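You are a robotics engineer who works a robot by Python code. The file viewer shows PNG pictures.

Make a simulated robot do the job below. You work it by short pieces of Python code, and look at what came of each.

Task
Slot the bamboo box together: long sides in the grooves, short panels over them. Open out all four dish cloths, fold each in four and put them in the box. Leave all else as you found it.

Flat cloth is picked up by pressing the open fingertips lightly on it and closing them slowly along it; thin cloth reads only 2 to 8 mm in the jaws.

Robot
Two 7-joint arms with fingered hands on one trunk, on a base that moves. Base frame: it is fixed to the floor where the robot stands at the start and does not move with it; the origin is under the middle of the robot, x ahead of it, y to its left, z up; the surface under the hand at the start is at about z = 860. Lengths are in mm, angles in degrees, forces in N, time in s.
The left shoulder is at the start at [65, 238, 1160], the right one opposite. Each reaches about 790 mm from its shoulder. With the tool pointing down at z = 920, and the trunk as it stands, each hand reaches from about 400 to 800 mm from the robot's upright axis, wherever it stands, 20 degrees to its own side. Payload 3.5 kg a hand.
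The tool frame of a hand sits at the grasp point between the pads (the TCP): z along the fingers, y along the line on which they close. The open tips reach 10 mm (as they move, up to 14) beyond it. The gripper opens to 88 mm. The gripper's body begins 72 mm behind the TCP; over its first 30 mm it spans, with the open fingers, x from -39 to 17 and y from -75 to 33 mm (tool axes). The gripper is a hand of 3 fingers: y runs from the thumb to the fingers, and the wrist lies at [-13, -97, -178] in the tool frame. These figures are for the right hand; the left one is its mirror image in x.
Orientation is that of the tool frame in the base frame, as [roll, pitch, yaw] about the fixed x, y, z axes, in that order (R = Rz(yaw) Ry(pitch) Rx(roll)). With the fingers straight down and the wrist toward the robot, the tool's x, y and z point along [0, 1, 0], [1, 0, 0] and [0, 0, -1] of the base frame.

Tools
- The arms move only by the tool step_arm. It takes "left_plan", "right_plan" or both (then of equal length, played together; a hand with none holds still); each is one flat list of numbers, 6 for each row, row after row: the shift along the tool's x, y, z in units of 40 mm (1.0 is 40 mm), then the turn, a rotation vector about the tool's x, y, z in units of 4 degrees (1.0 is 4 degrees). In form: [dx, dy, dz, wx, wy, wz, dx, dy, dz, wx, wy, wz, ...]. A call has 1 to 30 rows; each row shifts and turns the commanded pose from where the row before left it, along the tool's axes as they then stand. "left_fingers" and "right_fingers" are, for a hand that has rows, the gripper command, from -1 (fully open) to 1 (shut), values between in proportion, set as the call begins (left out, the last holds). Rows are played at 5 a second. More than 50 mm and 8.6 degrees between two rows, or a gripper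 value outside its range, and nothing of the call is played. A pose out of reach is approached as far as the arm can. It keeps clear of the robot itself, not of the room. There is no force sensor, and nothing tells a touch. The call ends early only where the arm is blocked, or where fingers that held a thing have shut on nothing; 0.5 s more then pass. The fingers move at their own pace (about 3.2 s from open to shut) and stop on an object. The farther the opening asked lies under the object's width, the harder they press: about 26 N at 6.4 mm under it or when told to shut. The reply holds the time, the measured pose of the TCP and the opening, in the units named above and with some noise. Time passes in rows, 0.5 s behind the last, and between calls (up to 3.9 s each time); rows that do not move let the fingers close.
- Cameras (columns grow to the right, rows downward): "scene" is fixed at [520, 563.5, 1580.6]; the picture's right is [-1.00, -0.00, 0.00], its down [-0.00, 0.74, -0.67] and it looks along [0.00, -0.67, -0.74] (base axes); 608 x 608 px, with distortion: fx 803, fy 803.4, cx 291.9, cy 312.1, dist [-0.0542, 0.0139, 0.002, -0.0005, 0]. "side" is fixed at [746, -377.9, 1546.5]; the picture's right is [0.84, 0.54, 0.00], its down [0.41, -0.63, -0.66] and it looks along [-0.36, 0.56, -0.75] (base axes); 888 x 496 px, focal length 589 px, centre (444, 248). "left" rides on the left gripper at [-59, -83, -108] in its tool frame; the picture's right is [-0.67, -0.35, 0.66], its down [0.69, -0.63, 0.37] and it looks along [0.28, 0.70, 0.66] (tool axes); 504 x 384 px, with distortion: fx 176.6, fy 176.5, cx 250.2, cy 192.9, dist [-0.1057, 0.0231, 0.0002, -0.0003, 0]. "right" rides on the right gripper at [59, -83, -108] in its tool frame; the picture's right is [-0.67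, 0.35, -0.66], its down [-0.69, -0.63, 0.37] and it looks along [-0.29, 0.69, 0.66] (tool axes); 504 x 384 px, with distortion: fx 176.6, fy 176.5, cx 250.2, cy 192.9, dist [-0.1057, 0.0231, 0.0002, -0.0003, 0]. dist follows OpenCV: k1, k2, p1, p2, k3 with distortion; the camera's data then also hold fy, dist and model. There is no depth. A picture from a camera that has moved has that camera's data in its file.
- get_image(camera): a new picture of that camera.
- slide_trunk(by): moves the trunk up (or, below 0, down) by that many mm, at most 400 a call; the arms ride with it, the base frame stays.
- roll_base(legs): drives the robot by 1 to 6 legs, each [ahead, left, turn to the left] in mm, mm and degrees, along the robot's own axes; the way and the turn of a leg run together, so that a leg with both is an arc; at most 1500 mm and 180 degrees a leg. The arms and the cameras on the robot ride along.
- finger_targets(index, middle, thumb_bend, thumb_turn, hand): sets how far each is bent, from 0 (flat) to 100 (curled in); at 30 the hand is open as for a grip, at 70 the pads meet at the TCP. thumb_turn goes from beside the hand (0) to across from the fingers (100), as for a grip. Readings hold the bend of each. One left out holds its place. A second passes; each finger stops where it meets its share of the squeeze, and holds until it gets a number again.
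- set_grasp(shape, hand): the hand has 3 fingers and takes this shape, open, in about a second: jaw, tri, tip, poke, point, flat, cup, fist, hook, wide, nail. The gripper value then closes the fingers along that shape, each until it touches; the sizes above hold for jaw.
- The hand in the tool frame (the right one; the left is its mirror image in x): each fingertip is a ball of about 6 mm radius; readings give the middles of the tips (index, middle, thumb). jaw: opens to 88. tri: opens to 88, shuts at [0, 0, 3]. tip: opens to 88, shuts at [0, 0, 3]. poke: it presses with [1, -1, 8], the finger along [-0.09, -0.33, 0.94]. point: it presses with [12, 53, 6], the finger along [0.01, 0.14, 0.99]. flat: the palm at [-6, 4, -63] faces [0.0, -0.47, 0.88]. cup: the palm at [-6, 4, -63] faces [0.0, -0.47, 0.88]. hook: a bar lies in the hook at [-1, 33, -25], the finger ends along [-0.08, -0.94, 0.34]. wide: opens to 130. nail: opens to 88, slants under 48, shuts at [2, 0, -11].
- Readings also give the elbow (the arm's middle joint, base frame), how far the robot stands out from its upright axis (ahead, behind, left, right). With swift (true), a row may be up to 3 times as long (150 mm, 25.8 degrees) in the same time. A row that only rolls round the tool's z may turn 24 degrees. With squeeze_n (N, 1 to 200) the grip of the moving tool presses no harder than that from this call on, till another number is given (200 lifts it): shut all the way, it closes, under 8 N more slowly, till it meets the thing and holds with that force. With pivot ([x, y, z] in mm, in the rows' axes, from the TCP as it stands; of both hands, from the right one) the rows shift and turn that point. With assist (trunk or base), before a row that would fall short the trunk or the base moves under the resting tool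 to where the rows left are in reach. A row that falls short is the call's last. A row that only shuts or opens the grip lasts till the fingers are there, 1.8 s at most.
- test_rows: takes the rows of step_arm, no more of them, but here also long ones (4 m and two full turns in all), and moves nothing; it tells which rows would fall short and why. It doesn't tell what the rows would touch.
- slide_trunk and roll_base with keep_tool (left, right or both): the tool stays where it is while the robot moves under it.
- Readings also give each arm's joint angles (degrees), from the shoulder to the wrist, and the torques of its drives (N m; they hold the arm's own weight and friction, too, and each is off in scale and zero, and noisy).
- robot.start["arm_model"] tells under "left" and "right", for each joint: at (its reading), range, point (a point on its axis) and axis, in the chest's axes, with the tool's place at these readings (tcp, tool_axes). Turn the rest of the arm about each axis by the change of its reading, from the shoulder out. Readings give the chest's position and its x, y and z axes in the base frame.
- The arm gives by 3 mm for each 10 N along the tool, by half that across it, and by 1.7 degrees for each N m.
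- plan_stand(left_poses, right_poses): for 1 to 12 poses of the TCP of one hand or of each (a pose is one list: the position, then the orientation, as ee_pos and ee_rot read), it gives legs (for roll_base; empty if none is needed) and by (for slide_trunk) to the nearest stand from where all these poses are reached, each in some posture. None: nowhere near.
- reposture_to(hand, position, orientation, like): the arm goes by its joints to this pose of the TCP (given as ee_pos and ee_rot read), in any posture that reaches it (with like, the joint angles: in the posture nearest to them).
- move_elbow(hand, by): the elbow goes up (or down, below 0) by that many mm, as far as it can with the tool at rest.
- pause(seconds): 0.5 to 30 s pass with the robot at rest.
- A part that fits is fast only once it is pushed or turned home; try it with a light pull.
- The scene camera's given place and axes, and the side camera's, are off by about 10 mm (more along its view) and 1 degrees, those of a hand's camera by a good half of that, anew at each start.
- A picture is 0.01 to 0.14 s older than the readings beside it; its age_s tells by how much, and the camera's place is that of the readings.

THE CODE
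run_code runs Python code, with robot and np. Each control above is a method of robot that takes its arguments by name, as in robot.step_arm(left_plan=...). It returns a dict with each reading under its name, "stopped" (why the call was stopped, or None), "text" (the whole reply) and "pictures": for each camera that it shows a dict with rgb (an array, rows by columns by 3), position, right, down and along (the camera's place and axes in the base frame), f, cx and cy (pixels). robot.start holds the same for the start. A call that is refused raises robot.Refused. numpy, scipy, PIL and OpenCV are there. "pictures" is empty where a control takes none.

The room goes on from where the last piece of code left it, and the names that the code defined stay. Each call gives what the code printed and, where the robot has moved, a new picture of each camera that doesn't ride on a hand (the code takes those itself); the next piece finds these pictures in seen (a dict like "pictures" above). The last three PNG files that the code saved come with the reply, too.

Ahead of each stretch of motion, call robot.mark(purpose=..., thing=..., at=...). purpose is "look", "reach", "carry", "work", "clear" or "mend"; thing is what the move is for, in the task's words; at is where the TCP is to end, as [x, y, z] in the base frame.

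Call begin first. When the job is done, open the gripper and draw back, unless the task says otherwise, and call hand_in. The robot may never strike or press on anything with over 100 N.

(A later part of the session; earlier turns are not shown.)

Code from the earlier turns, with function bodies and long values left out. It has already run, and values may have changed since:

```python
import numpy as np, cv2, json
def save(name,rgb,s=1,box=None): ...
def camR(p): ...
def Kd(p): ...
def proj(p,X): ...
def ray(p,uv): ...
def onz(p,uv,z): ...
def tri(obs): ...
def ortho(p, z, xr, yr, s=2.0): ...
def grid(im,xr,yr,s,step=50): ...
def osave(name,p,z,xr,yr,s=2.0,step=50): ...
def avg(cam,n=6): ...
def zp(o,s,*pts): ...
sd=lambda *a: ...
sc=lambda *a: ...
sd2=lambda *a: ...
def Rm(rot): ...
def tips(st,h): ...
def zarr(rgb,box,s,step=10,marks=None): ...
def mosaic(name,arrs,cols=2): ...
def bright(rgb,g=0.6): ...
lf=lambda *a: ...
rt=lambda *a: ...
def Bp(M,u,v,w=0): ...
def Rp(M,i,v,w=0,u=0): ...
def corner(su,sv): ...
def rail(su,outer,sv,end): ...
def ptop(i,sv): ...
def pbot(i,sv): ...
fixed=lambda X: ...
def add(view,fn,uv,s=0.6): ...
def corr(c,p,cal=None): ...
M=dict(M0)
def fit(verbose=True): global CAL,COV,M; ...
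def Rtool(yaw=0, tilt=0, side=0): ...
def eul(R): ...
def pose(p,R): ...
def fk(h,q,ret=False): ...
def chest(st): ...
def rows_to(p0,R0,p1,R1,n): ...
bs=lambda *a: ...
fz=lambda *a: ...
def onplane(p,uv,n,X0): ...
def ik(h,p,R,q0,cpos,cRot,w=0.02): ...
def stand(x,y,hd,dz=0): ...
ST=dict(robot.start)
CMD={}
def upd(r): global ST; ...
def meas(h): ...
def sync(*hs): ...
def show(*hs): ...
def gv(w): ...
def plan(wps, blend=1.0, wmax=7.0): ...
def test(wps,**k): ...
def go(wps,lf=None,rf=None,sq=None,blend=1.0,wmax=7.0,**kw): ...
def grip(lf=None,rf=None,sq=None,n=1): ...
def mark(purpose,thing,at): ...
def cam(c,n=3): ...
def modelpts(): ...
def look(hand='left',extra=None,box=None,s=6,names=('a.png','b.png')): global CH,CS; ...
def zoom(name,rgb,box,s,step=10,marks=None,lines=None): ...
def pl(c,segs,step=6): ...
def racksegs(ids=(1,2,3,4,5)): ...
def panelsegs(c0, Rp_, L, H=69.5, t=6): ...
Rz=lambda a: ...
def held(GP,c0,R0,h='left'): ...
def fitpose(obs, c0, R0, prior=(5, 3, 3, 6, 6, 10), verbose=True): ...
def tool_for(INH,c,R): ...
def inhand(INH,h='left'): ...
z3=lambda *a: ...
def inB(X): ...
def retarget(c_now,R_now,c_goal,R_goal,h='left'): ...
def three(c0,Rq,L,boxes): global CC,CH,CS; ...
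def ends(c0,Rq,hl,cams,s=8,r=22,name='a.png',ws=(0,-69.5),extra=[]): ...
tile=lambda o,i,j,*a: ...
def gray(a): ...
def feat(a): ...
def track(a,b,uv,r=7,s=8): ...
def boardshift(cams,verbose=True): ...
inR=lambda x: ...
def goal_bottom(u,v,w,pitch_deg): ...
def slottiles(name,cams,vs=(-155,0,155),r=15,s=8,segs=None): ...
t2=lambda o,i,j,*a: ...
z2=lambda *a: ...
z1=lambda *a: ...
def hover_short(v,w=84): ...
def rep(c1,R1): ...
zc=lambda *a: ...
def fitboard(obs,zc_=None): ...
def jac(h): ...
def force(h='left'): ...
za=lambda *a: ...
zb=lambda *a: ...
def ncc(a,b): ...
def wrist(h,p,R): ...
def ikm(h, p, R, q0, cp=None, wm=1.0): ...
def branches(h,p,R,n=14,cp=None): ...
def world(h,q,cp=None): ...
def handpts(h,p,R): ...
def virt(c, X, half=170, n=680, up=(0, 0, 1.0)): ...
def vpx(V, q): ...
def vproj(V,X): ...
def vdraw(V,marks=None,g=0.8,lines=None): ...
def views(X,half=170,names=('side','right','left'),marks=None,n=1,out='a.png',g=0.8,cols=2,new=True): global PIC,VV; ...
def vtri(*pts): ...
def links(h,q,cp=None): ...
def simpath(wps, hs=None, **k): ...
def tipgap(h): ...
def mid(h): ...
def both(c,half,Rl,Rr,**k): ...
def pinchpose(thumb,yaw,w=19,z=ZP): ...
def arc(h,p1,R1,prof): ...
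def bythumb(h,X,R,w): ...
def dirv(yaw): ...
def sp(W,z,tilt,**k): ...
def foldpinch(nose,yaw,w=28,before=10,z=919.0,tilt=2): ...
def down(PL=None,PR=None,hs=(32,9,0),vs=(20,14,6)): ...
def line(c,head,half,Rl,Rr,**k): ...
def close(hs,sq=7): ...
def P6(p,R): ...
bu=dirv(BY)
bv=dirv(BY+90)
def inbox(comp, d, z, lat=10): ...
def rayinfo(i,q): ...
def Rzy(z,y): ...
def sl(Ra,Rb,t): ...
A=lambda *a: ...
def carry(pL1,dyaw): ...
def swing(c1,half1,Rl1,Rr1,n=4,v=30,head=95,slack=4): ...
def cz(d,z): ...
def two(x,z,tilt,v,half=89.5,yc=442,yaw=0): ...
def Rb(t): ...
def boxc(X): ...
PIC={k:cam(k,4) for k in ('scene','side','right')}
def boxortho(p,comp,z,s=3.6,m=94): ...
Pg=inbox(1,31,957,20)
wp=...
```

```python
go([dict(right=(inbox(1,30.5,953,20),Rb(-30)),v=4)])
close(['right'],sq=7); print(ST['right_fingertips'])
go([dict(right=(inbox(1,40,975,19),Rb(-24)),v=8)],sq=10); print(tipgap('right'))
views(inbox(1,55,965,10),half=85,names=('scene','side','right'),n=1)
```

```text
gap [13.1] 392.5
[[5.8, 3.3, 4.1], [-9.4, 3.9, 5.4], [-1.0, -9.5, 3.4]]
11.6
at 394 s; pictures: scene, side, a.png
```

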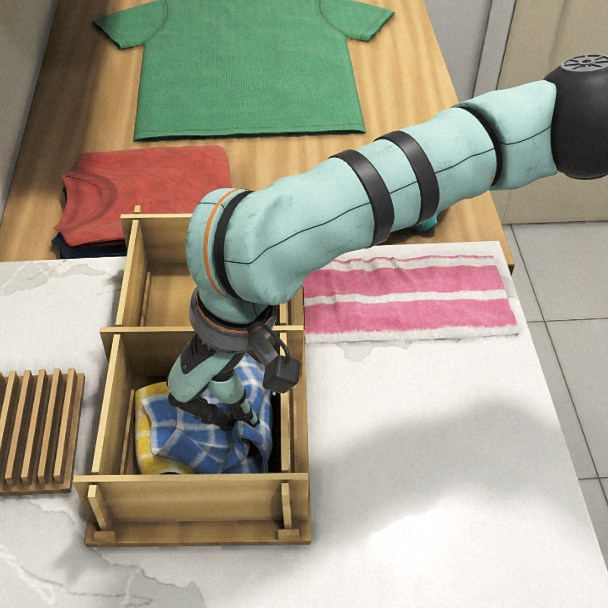

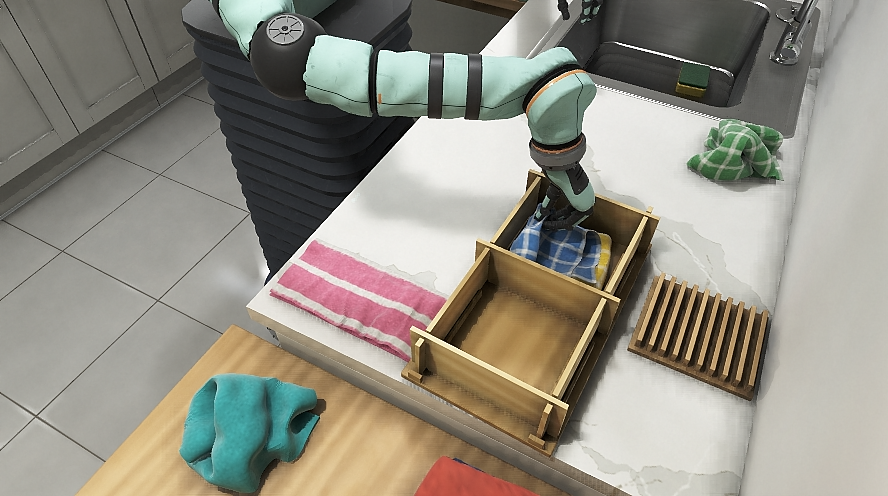

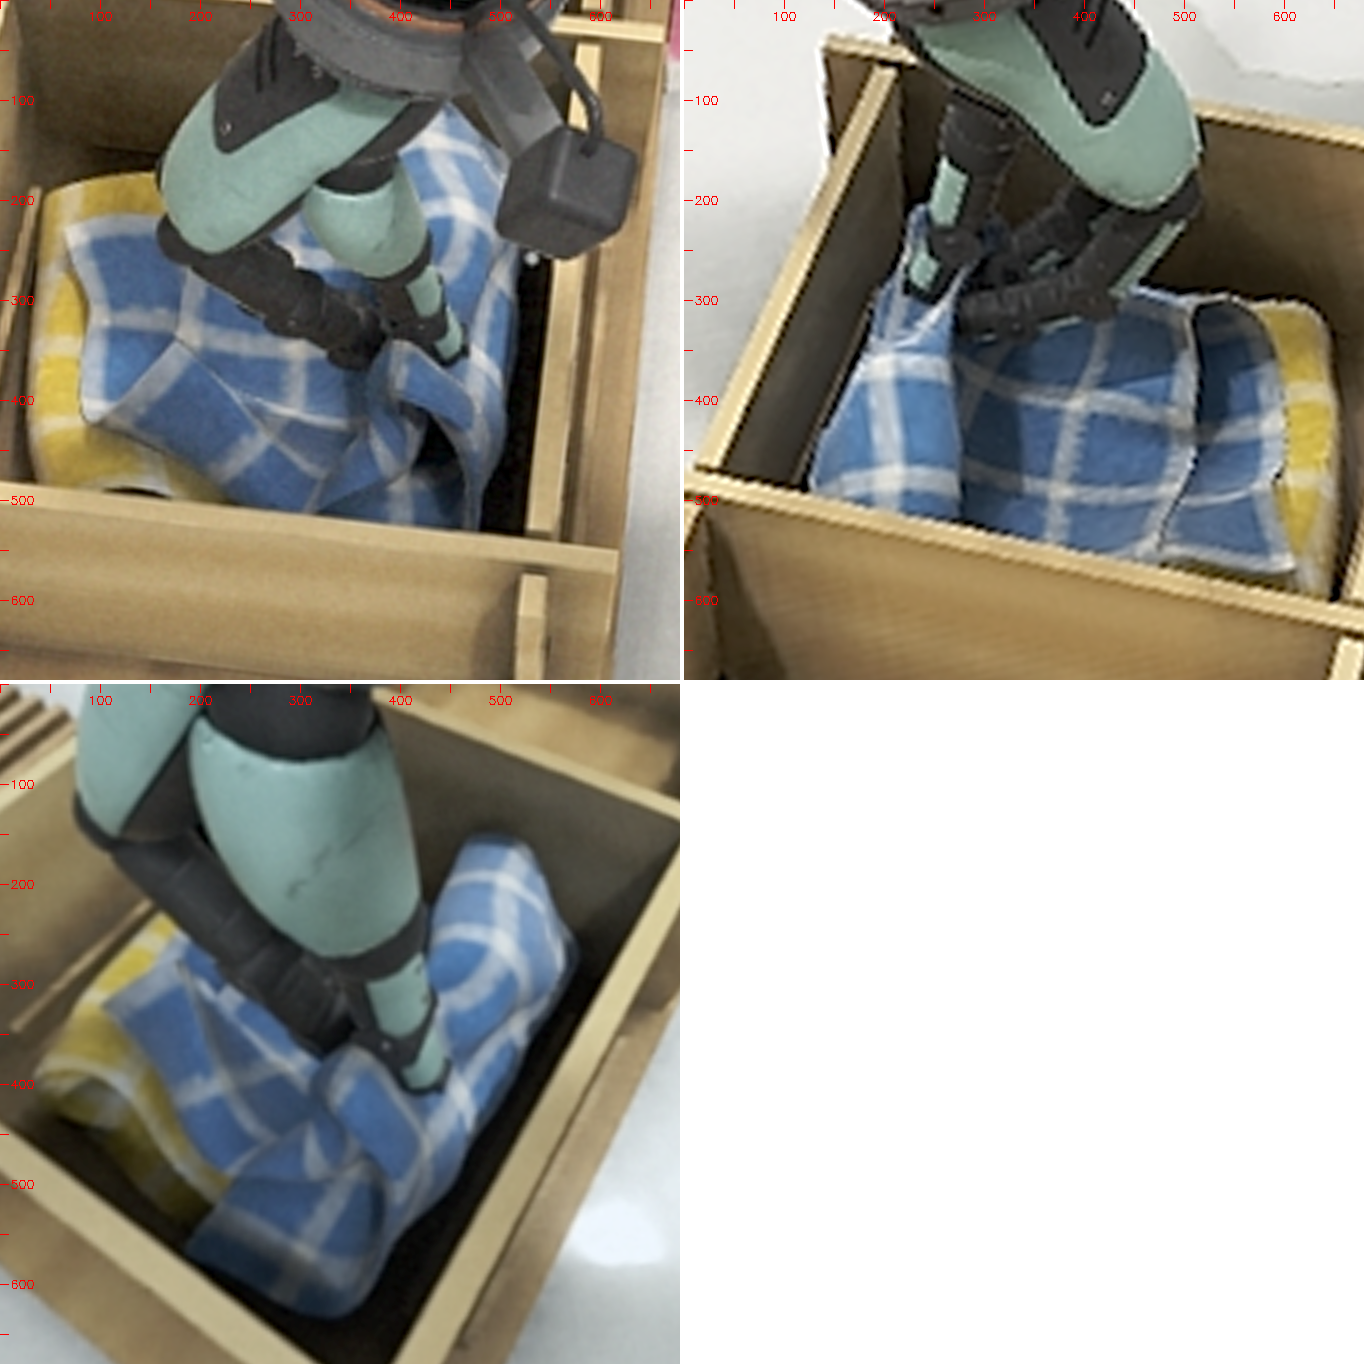

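```python
wp=[dict(right=(inbox(1,55,1020,18),Rb(-12)),v=14),dict(right=(inbox(1,85,1085,18),Rb(0)),v=18),dict(right=(inbox(1,140,1122,18),Rb(12)),v=18)]
go(wp); print(tipgap('right')); show('right')
views(inbox(1,140,1070,10),half=100,names=('scene','side','right','left'),n=1)
```

```text
11.6
right pos [661.4, 173.7, 1123.6] rot [168.0, -0.1, 92.2] w 0.0 err [-0.5 -0.9  1.6] q [64.0, 50.0, -46.0, 74.0, 64.0, -71.0, 60.0] tips [[2.0, 3.2, 4.1], [-7.4, 2.9, 6.0], [-2.7, -8.5, 3.9]]
t 397.2 base [-34.1, 381.1, 5.0] chest [-51.3, 379.6, 1282.0]
at 397 s; pictures: scene, side, a.png
```

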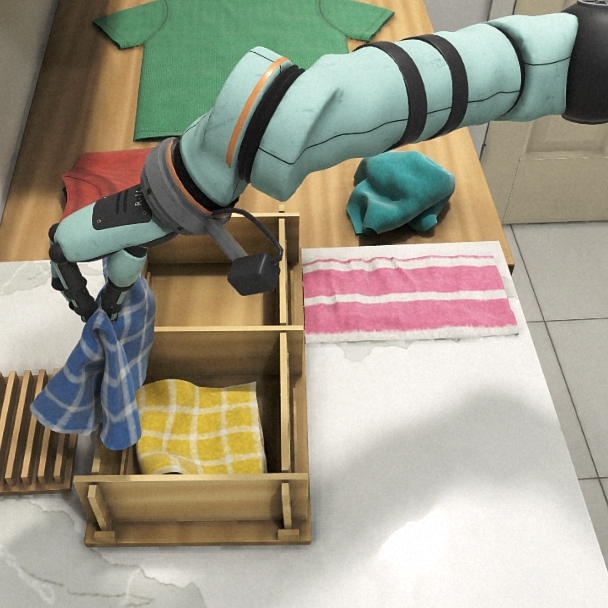

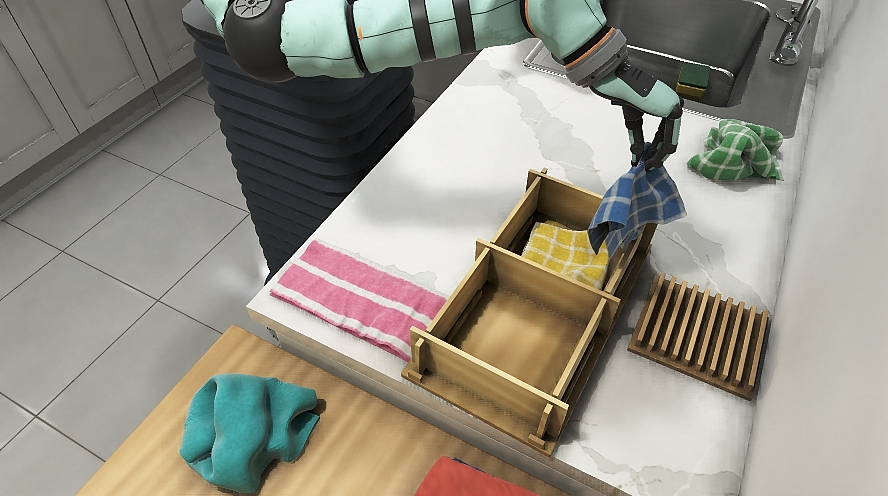

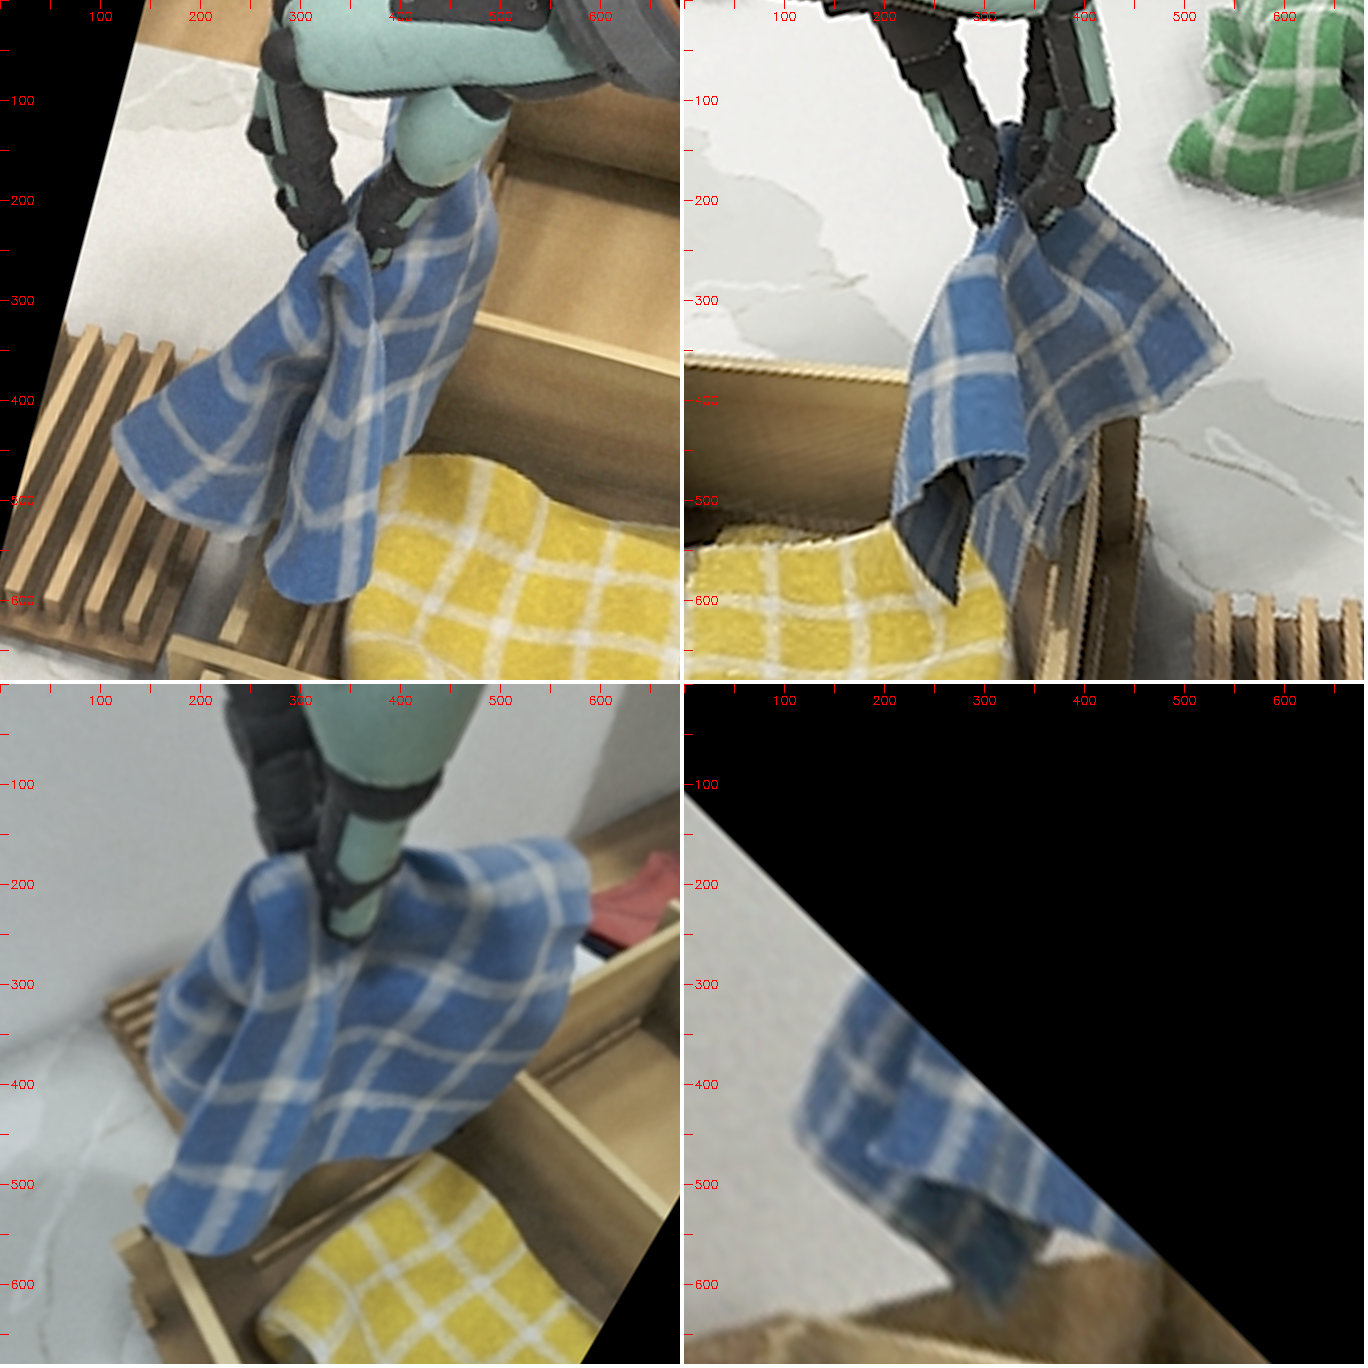

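```python
pT,RT=meas('right')
for nm,pts in dict(low=[(1,(330,610)),(3,(308,630))],low_b=[(1,(362,555)),(3,(308,630))],c1=[(1,(272,605)),(3,(470,578))],wing=[(0,(113,432)),(1,(546,350))],leg=[(0,(330,603)),(2,(215,570))]).items():
    X,e=vtri(*pts); print(nm,X,e,'tool',(RT.T@(X-pT)).round(0))
views(pT+A(-10,-40,-85),half=75,names=('scene','side','right','left'),n=3)
```

```text
low [669.8 157.2 975.3] [[9.0, -2.9], [5.2, -1.8]] tool [-17. -23. 147.]
low_b [670.9 168.2 981. ] [[1.8, -0.6], [1.1, -0.3]] tool [ -6. -21. 141.]
c1 [646.4 126.5 995.4] [[-0.9, 0.2], [-0.6, 0.3]] tool [-47. -43. 122.]
wing [ 721.2  203.1 1042. ] [[-0.1, 0.0], [-0.1, -0.0]] tool [27. 43. 93.]
leg [ 642.   223.9 1020.3] [[1.7, 1.0], [1.5, -0.9]] tool [ 51. -39.  97.]
at 397 s; pictures: a.png
```

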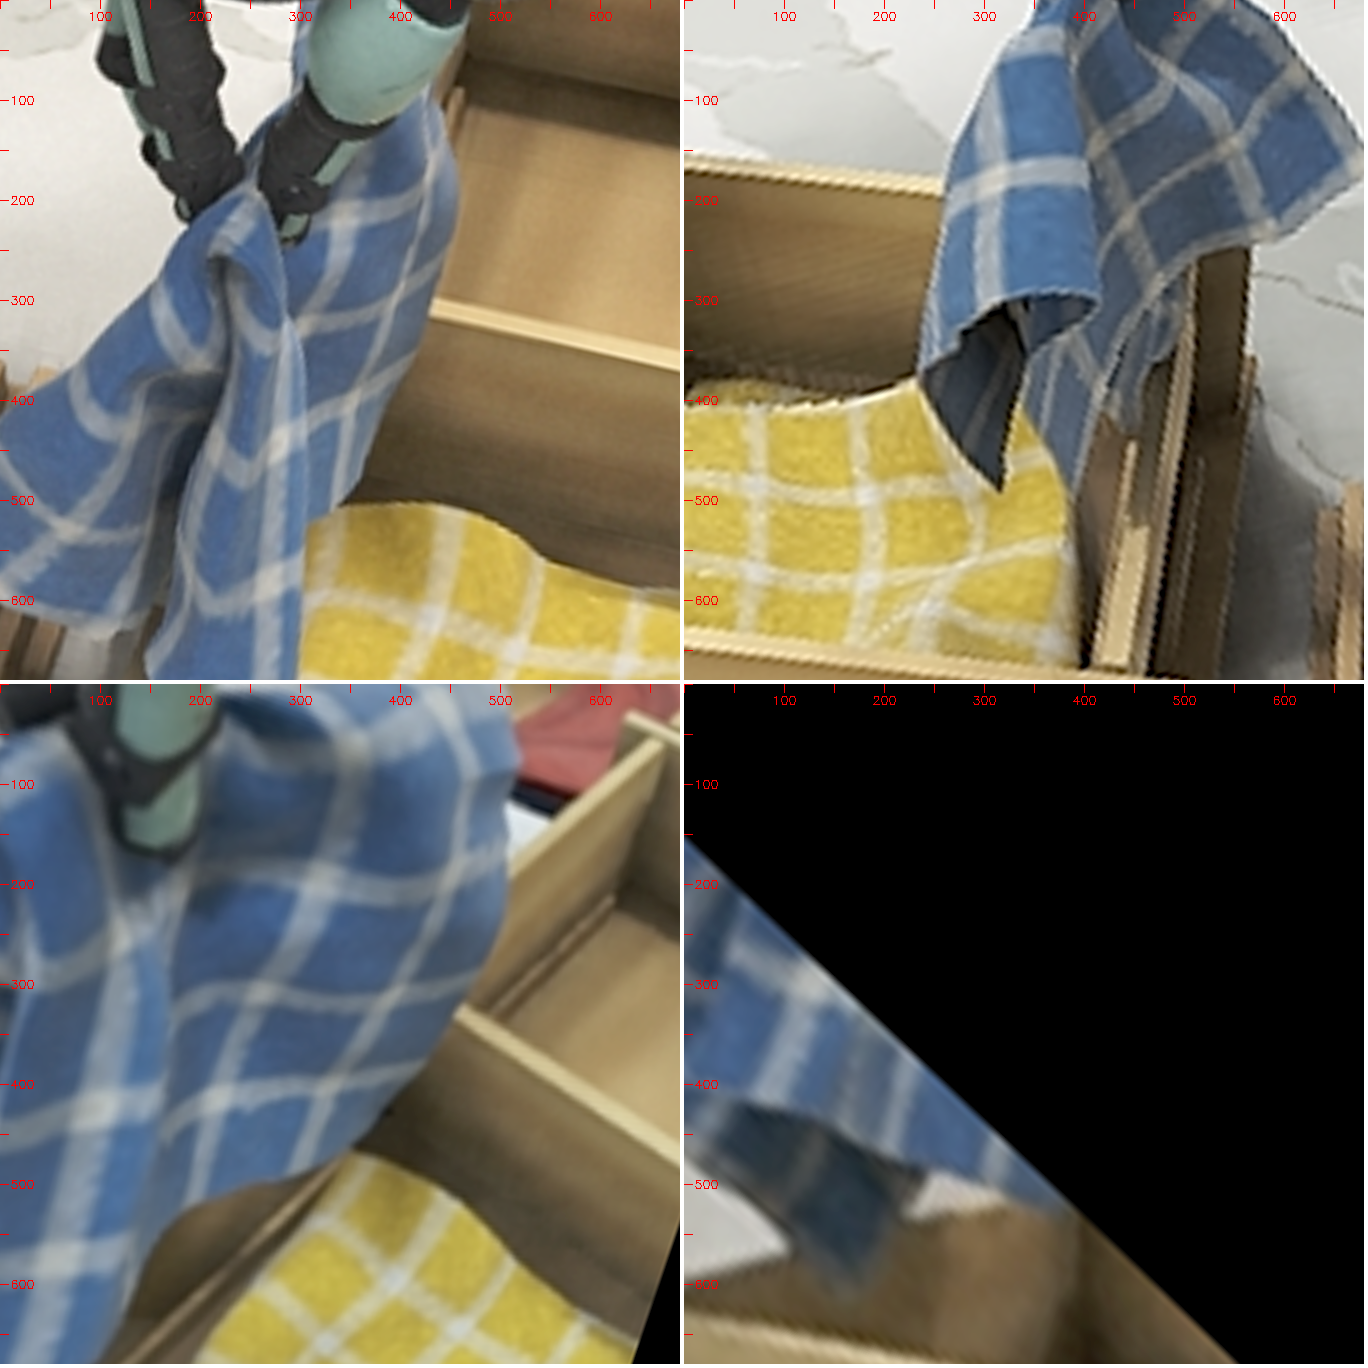

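```python
RLs=Rtool(-12,0,-88)
wp=[dict(right=(A(640,230,1175),Rtool(0,10)),left=(A(425,595,1040),sl(CMD['left'][1],RLs,0.3)),v=25),dict(right=(A(500,385,1205),Rtool(-5,8)),left=(A(520,490,1062),RLs),v=25)]
if test(wp):
    simpath(wp)
```

```text
14 rows: every row is in reach
left lowest elbow [ 183.  736. 1095.] min wrist z 1055.0 max err 0.0 end q [ 42.  27. -30.  58. 149. -59.  11.]
right lowest elbow [ 290.   12. 1237.] min wrist z 1283.0 max err 0.0 end q [  85.   35.  -58.   98.   88. -124.  124.]
at 397 s; pictures: scene, side
```

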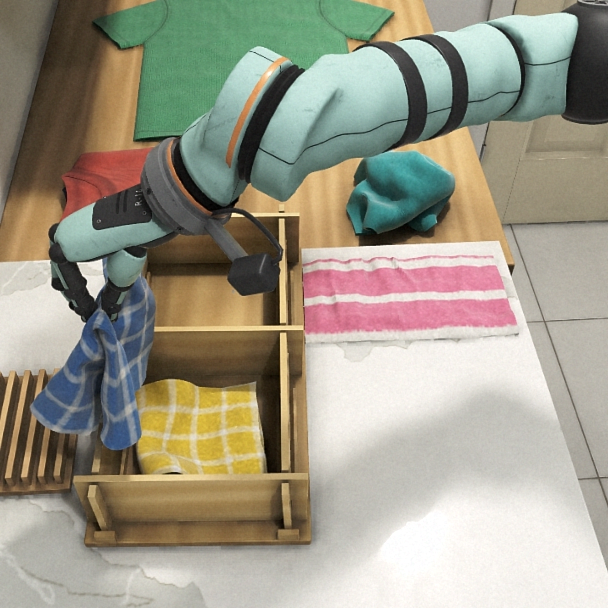

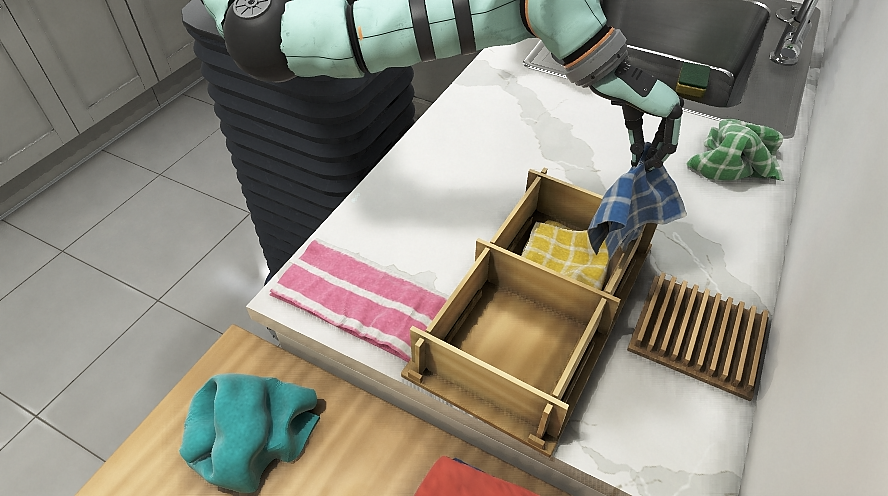

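```python
RLs=Rtool(0,0,-88)
wp=[dict(right=(A(640,225,1175),Rtool(2,10)),left=(A(425,595,1040),sl(CMD['left'][1],RLs,0.3)),v=22),dict(right=(A(505,385,1205),Rtool(3,10)),left=(A(515,480,1062),RLs),v=22)]
if test(wp):
    mark('mend','blue dish cloth (refold from a corner)',(515,385,1075))
    go(wp); show(); print(tipgap('right'))
    views(A(512,380,1085),half=85,n=1)
```

```text
15 rows: every row is in reach
left pos [514.5, 479.9, 1064.2] rot [180.0, 87.7, 90.0] w 25.9 err [-0.5 -0.1  2.2] q [35.0, 31.0, -33.0, 78.0, 136.0, -32.0, 12.0] tips [[-5.2, 19.2, 2.4], [9.1, 18.6, 3.5], [0.7, -19.9, 2.7]]
right pos [504.7, 384.3, 1206.5] rot [170.1, 0.0, 92.9] w 0.0 err [-0.3 -0.7  1.5] q [82.0, 37.0, -55.0, 102.0, 83.0, -117.0, 112.0] tips [[2.0, 3.2, 4.1], [-7.4, 2.9, 6.0], [-2.7, -8.5, 3.9]]
t 401.3 base [-34.1, 381.1, 5.0] chest [-51.1, 380.0, 1281.6]
11.6
at 401 s; pictures: scene, side, a.png
```

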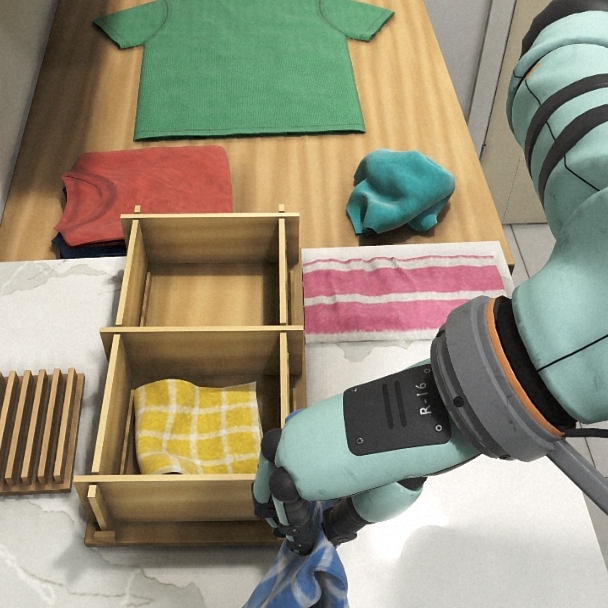

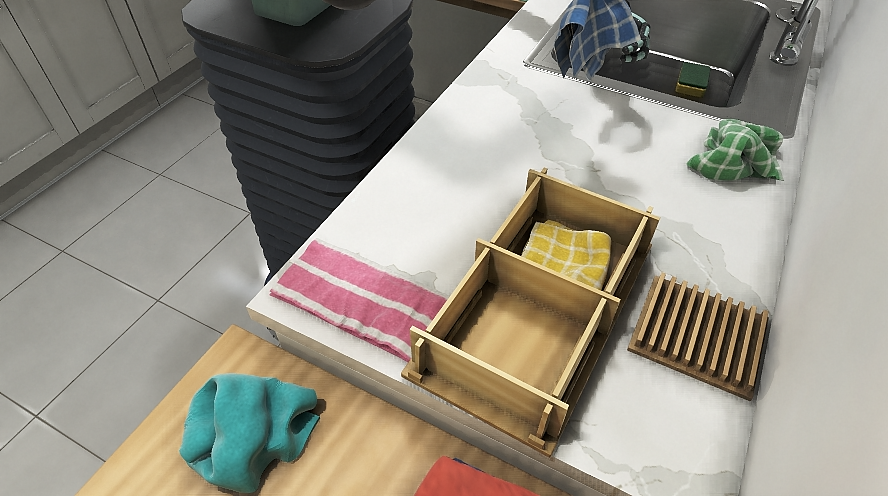

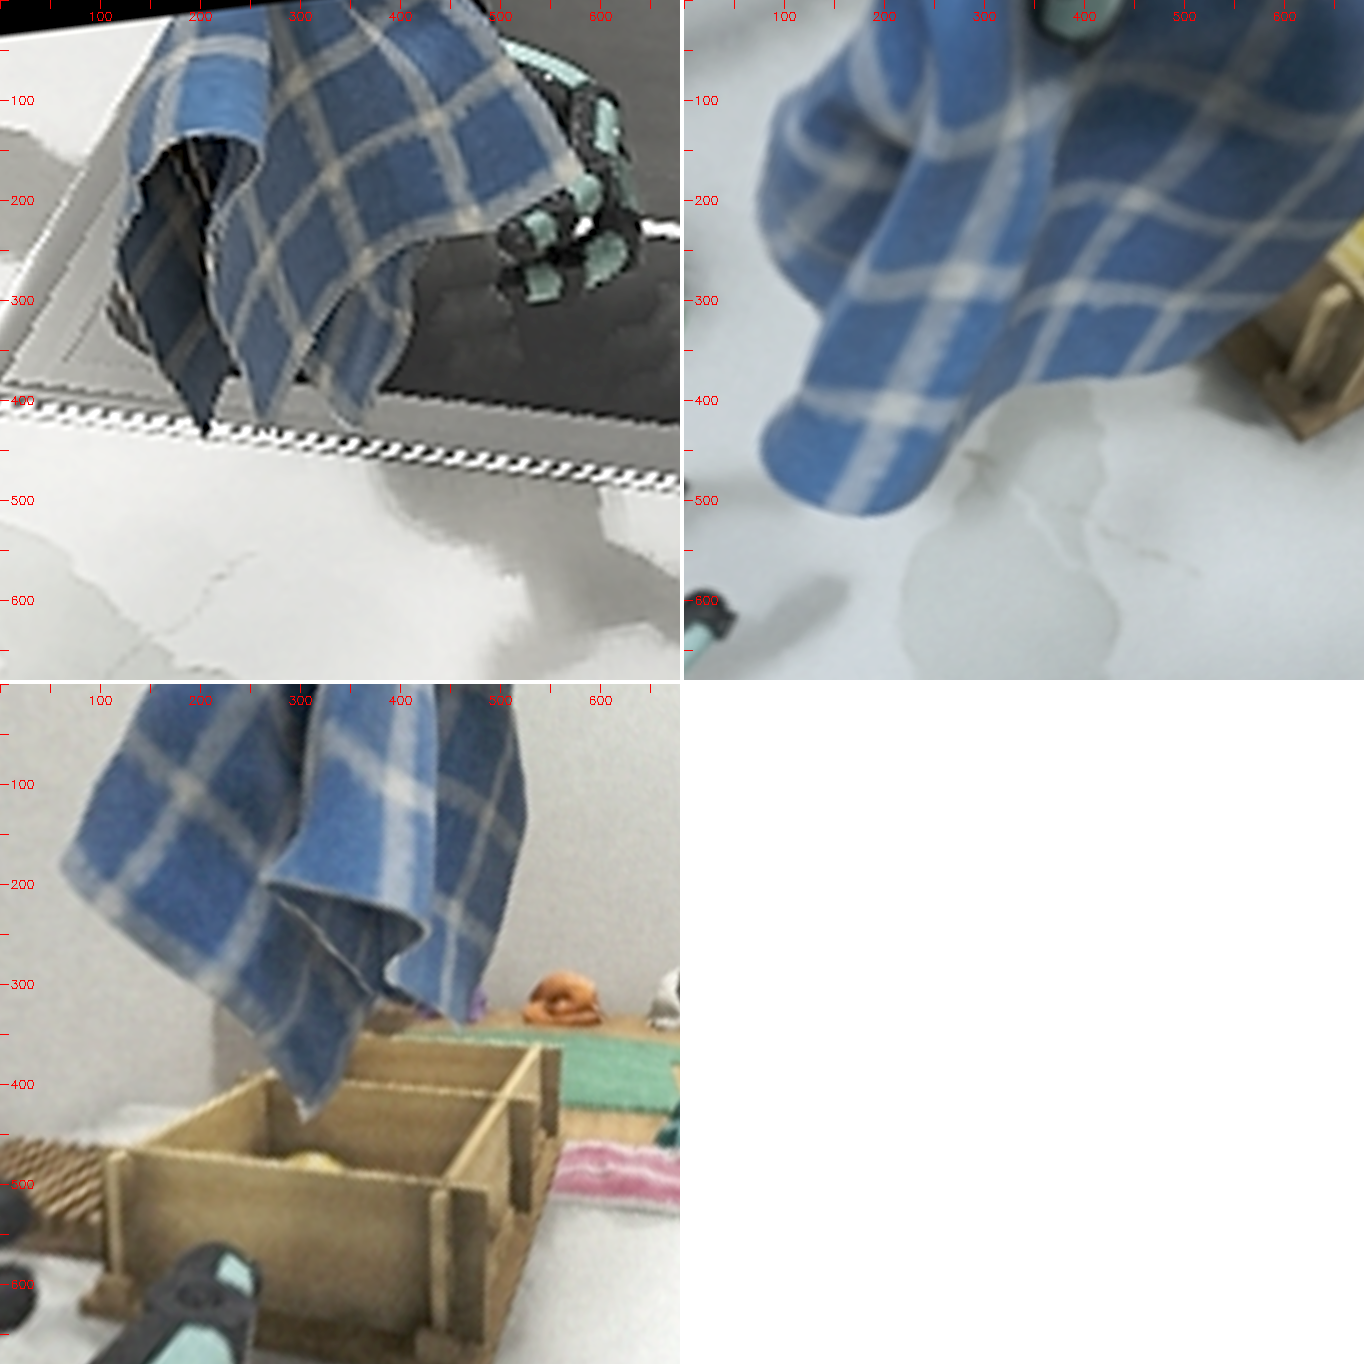

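```python
views(A(516,378,1080),half=55,n=2)
```

```text
at 401 s; pictures: a.png
```

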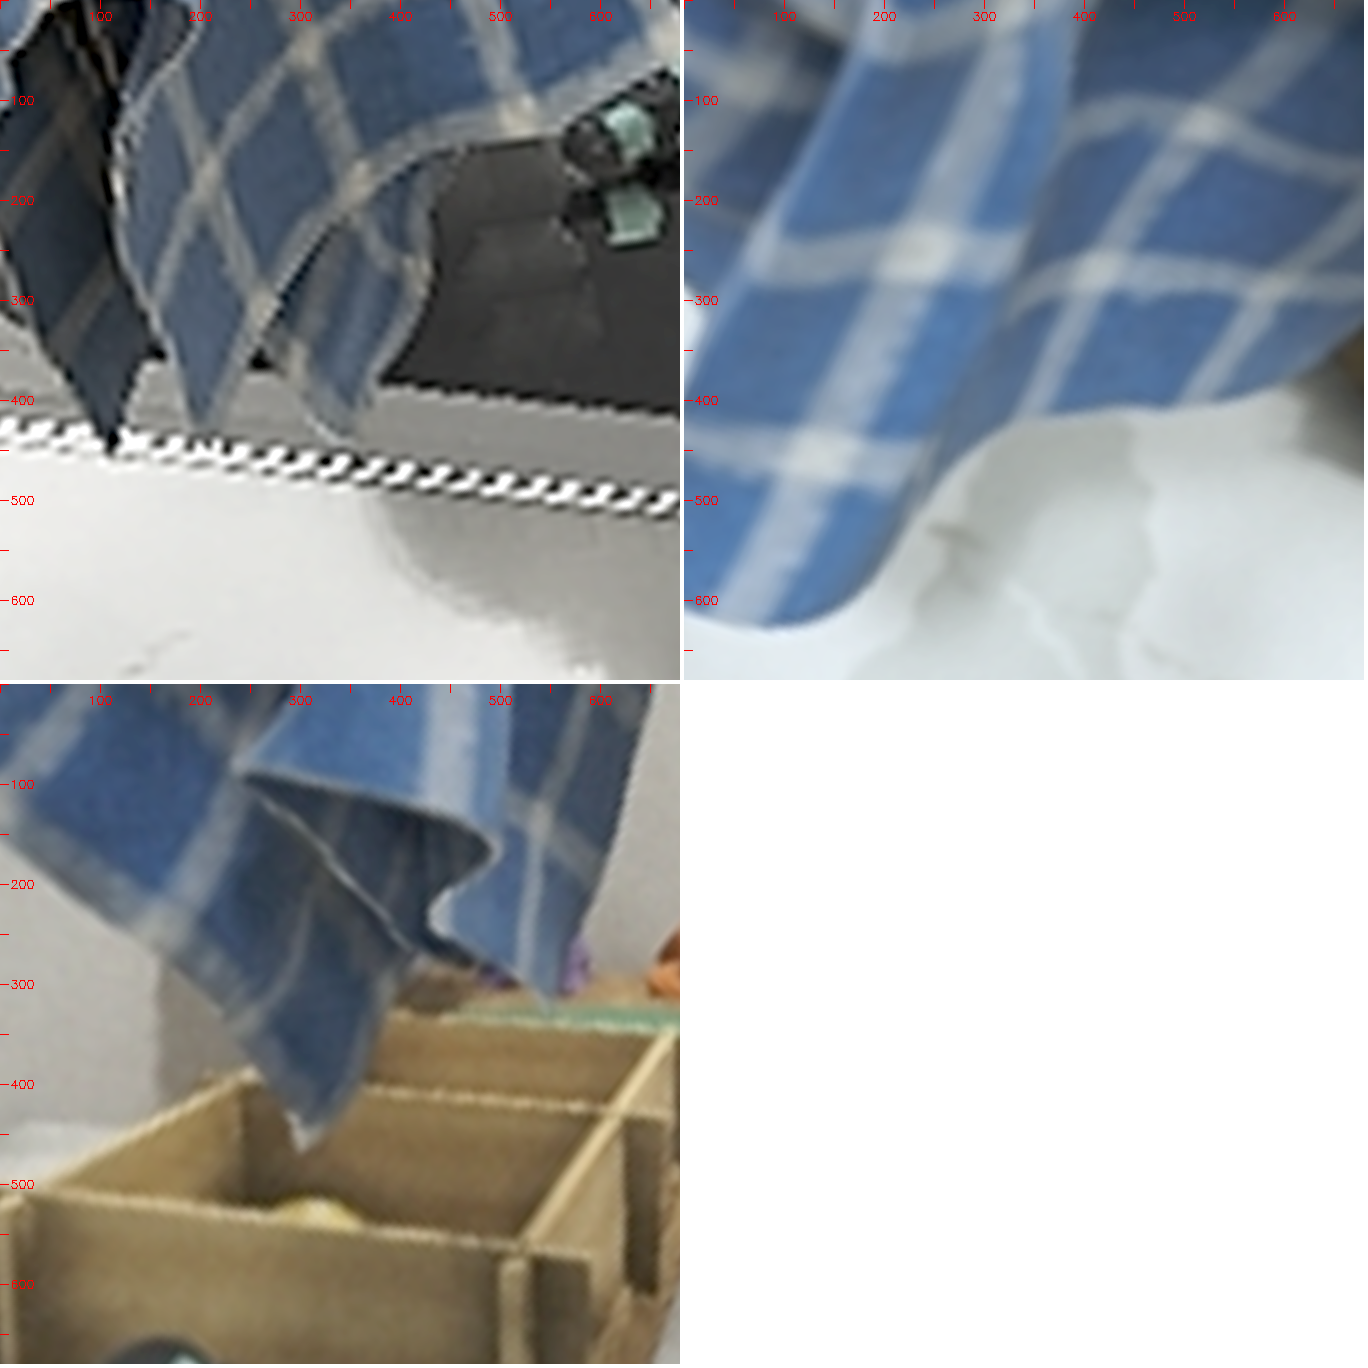

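```python
T0,e=vtri((0,(348,445)),(2,(303,468))); print('tip',T0,e)
Ea,e=vtri((0,(430,275)),(2,(233,340))); print('edge toward left hand',Ea,e)
Eb,e=vtri((0,(275,360)),(2,(388,330))); print('hem edge',Eb,e, vtri((0,(275,360)),(2,(370,390))))
Ec,e=vtri((0,(350,215)),(2,(305,215))); print('cross',Ec,e)
print('other',vtri((0,(205,440)),(2,(425,270))), vtri((0,(113,460)),(2,(552,330))))
n_=np.cross(Ea-T0,Eb-T0); print(n_/np.linalg.norm(n_))
```

```text
tip [ 518.7  381.5 1058.9] [[1.6, -0.0], [1.1, 1.6]]
edge toward left hand [ 525.5  397.6 1082.9] [[0.0, -0.0], [0.0, 0.0]]
hem edge [ 509.4  368.9 1080.4] [[1.1, 0.1], [0.8, 1.0]] (array([ 506.7,  381.3, 1073. ]), [[1.9, 0.1], [1.5, 1.9]])
cross [ 517.5  384.2 1100.5] [[1.2, -0.1], [0.9, 1.3]]
other (array([ 511.6,  334.8, 1085.9]), [[3.1, 0.4], [2.3, 2.5]]) (array([ 490.7,  338. , 1076.5]), [[-0.0, -0.0], [-0.0, -0.0]])
[ 0.86575293 -0.49311407  0.08550069]
at 401 s; pictures: none, as the robot has not moved
```

```python
RLg=Rzy([-0.38,-0.92,0.0],[0.92,-0.38,0.06]); Kt=A(518.0,383,1073)+A(0.6,0.2,-1.5)
wp=[dict(left=(Kt+RLg@A(0,0,-42),RLg),v=20),dict(left=(Kt,RLg),v=10)]
if test(wp):
    mark('reach','blue dish cloth corner',Kt); go(wp); show('left')
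    views(Kt,half=55,n=1,marks=list(tips(ST,'left')))
```

```text
9 rows: every row is in reach
left pos [518.6, 382.9, 1073.3] rot [88.3, 86.6, -23.9] w 25.9 err [-0.  -0.3  1.8] q [50.0, 10.0, -23.0, 45.0, 143.0, -70.0, 11.0] tips [[-5.2, 19.2, 2.4], [9.1, 18.6, 3.5], [0.7, -19.9, 2.7]]
t 404.0 base [-34.1, 381.1, 5.0] chest [-50.6, 379.4, 1281.1]
at 404 s; pictures: scene, side, a.png
```

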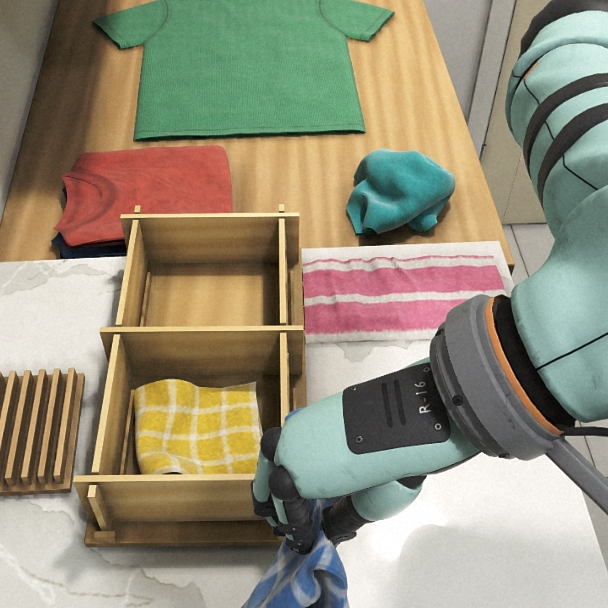

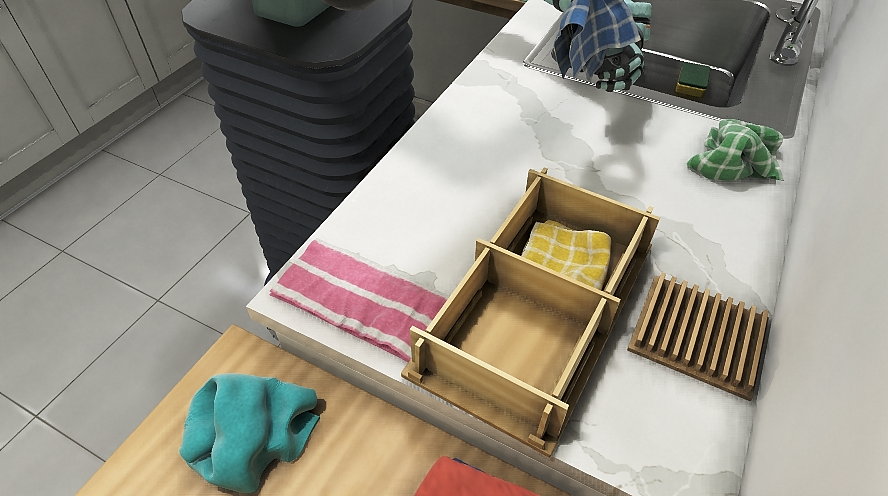

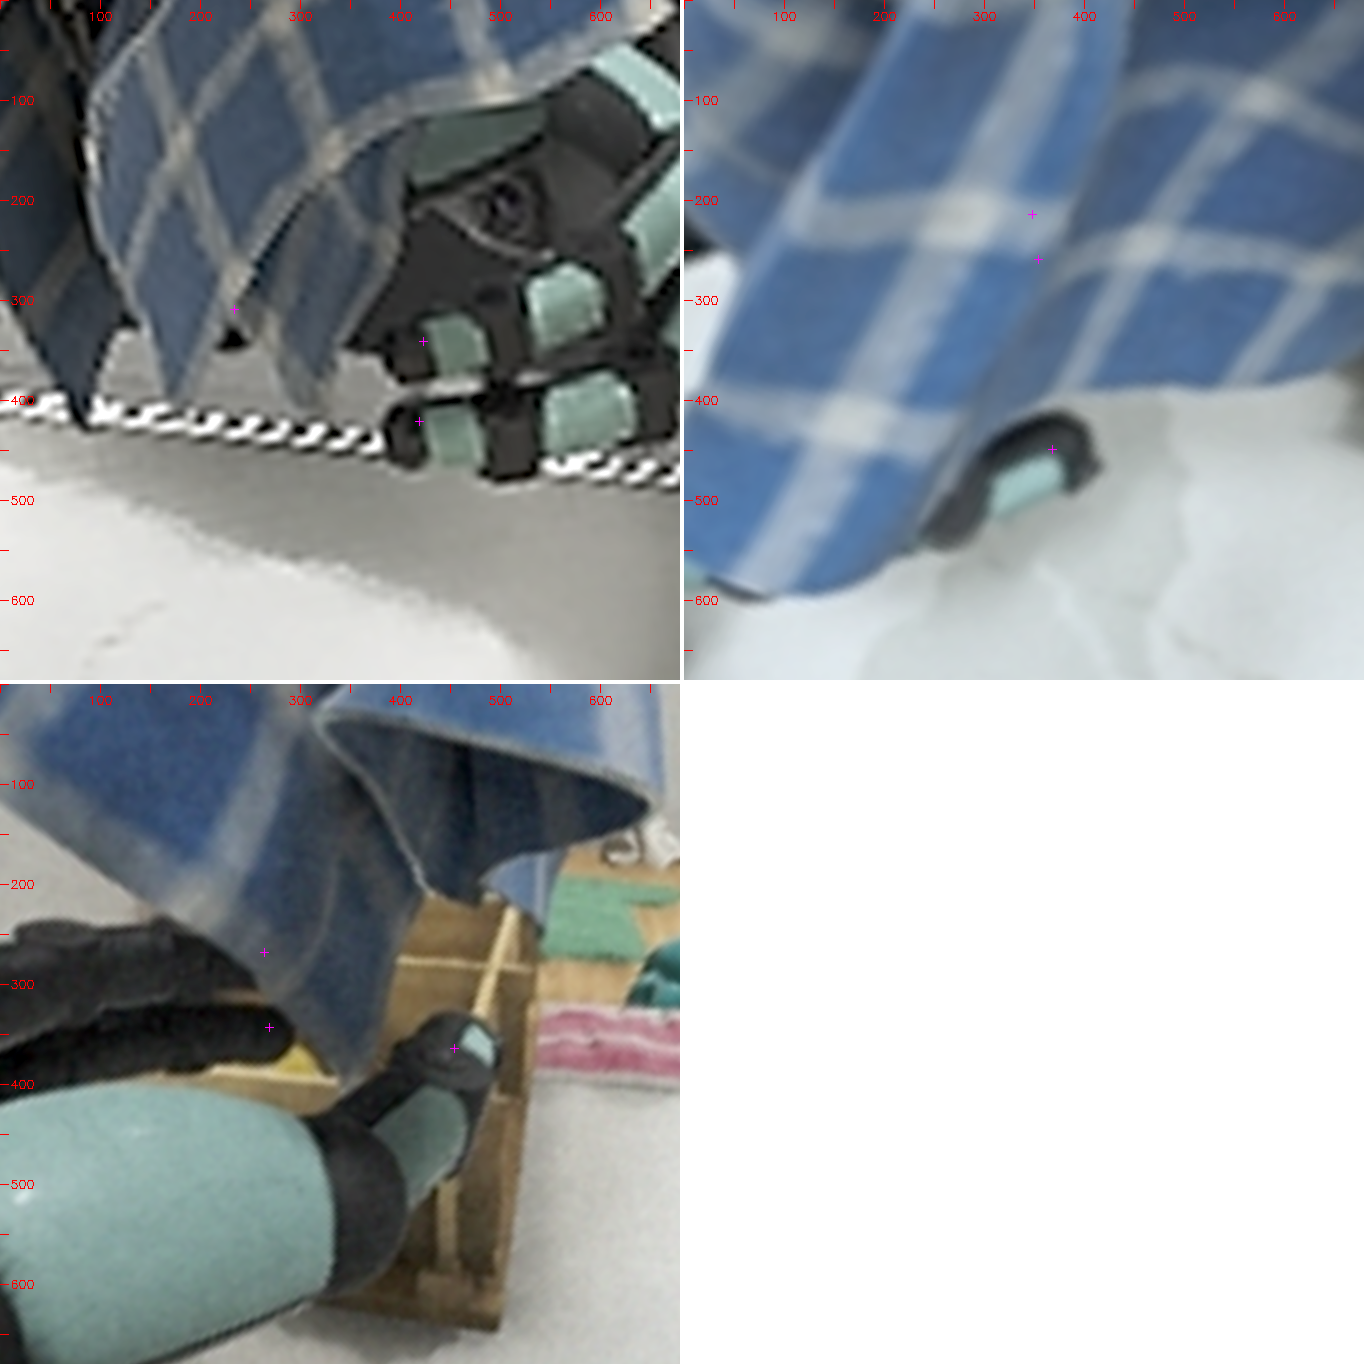

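```python
go([dict(left=(Kt+A(0,0,2.5),RLg),v=1.2)],lf=1,sq=7)
close(['left'],sq=7); show('left')
views(Kt,half=55,n=1)
```

```text
gap [10.7] 406.5
left pos [517.7, 383.1, 1075.6] rot [88.3, 86.7, -23.9] w 0.0 err [-0.9 -0.1  1.6] q [50.0, 11.0, -23.0, 46.0, 142.0, -70.0, 11.0] tips [[-4.9, 5.4, 3.5], [9.9, 0.7, 5.2], [0.3, -7.6, 3.7]]
t 406.5 base [-34.1, 381.1, 5.0] chest [-50.6, 379.4, 1281.1]
at 407 s; pictures: scene, side, a.png
```

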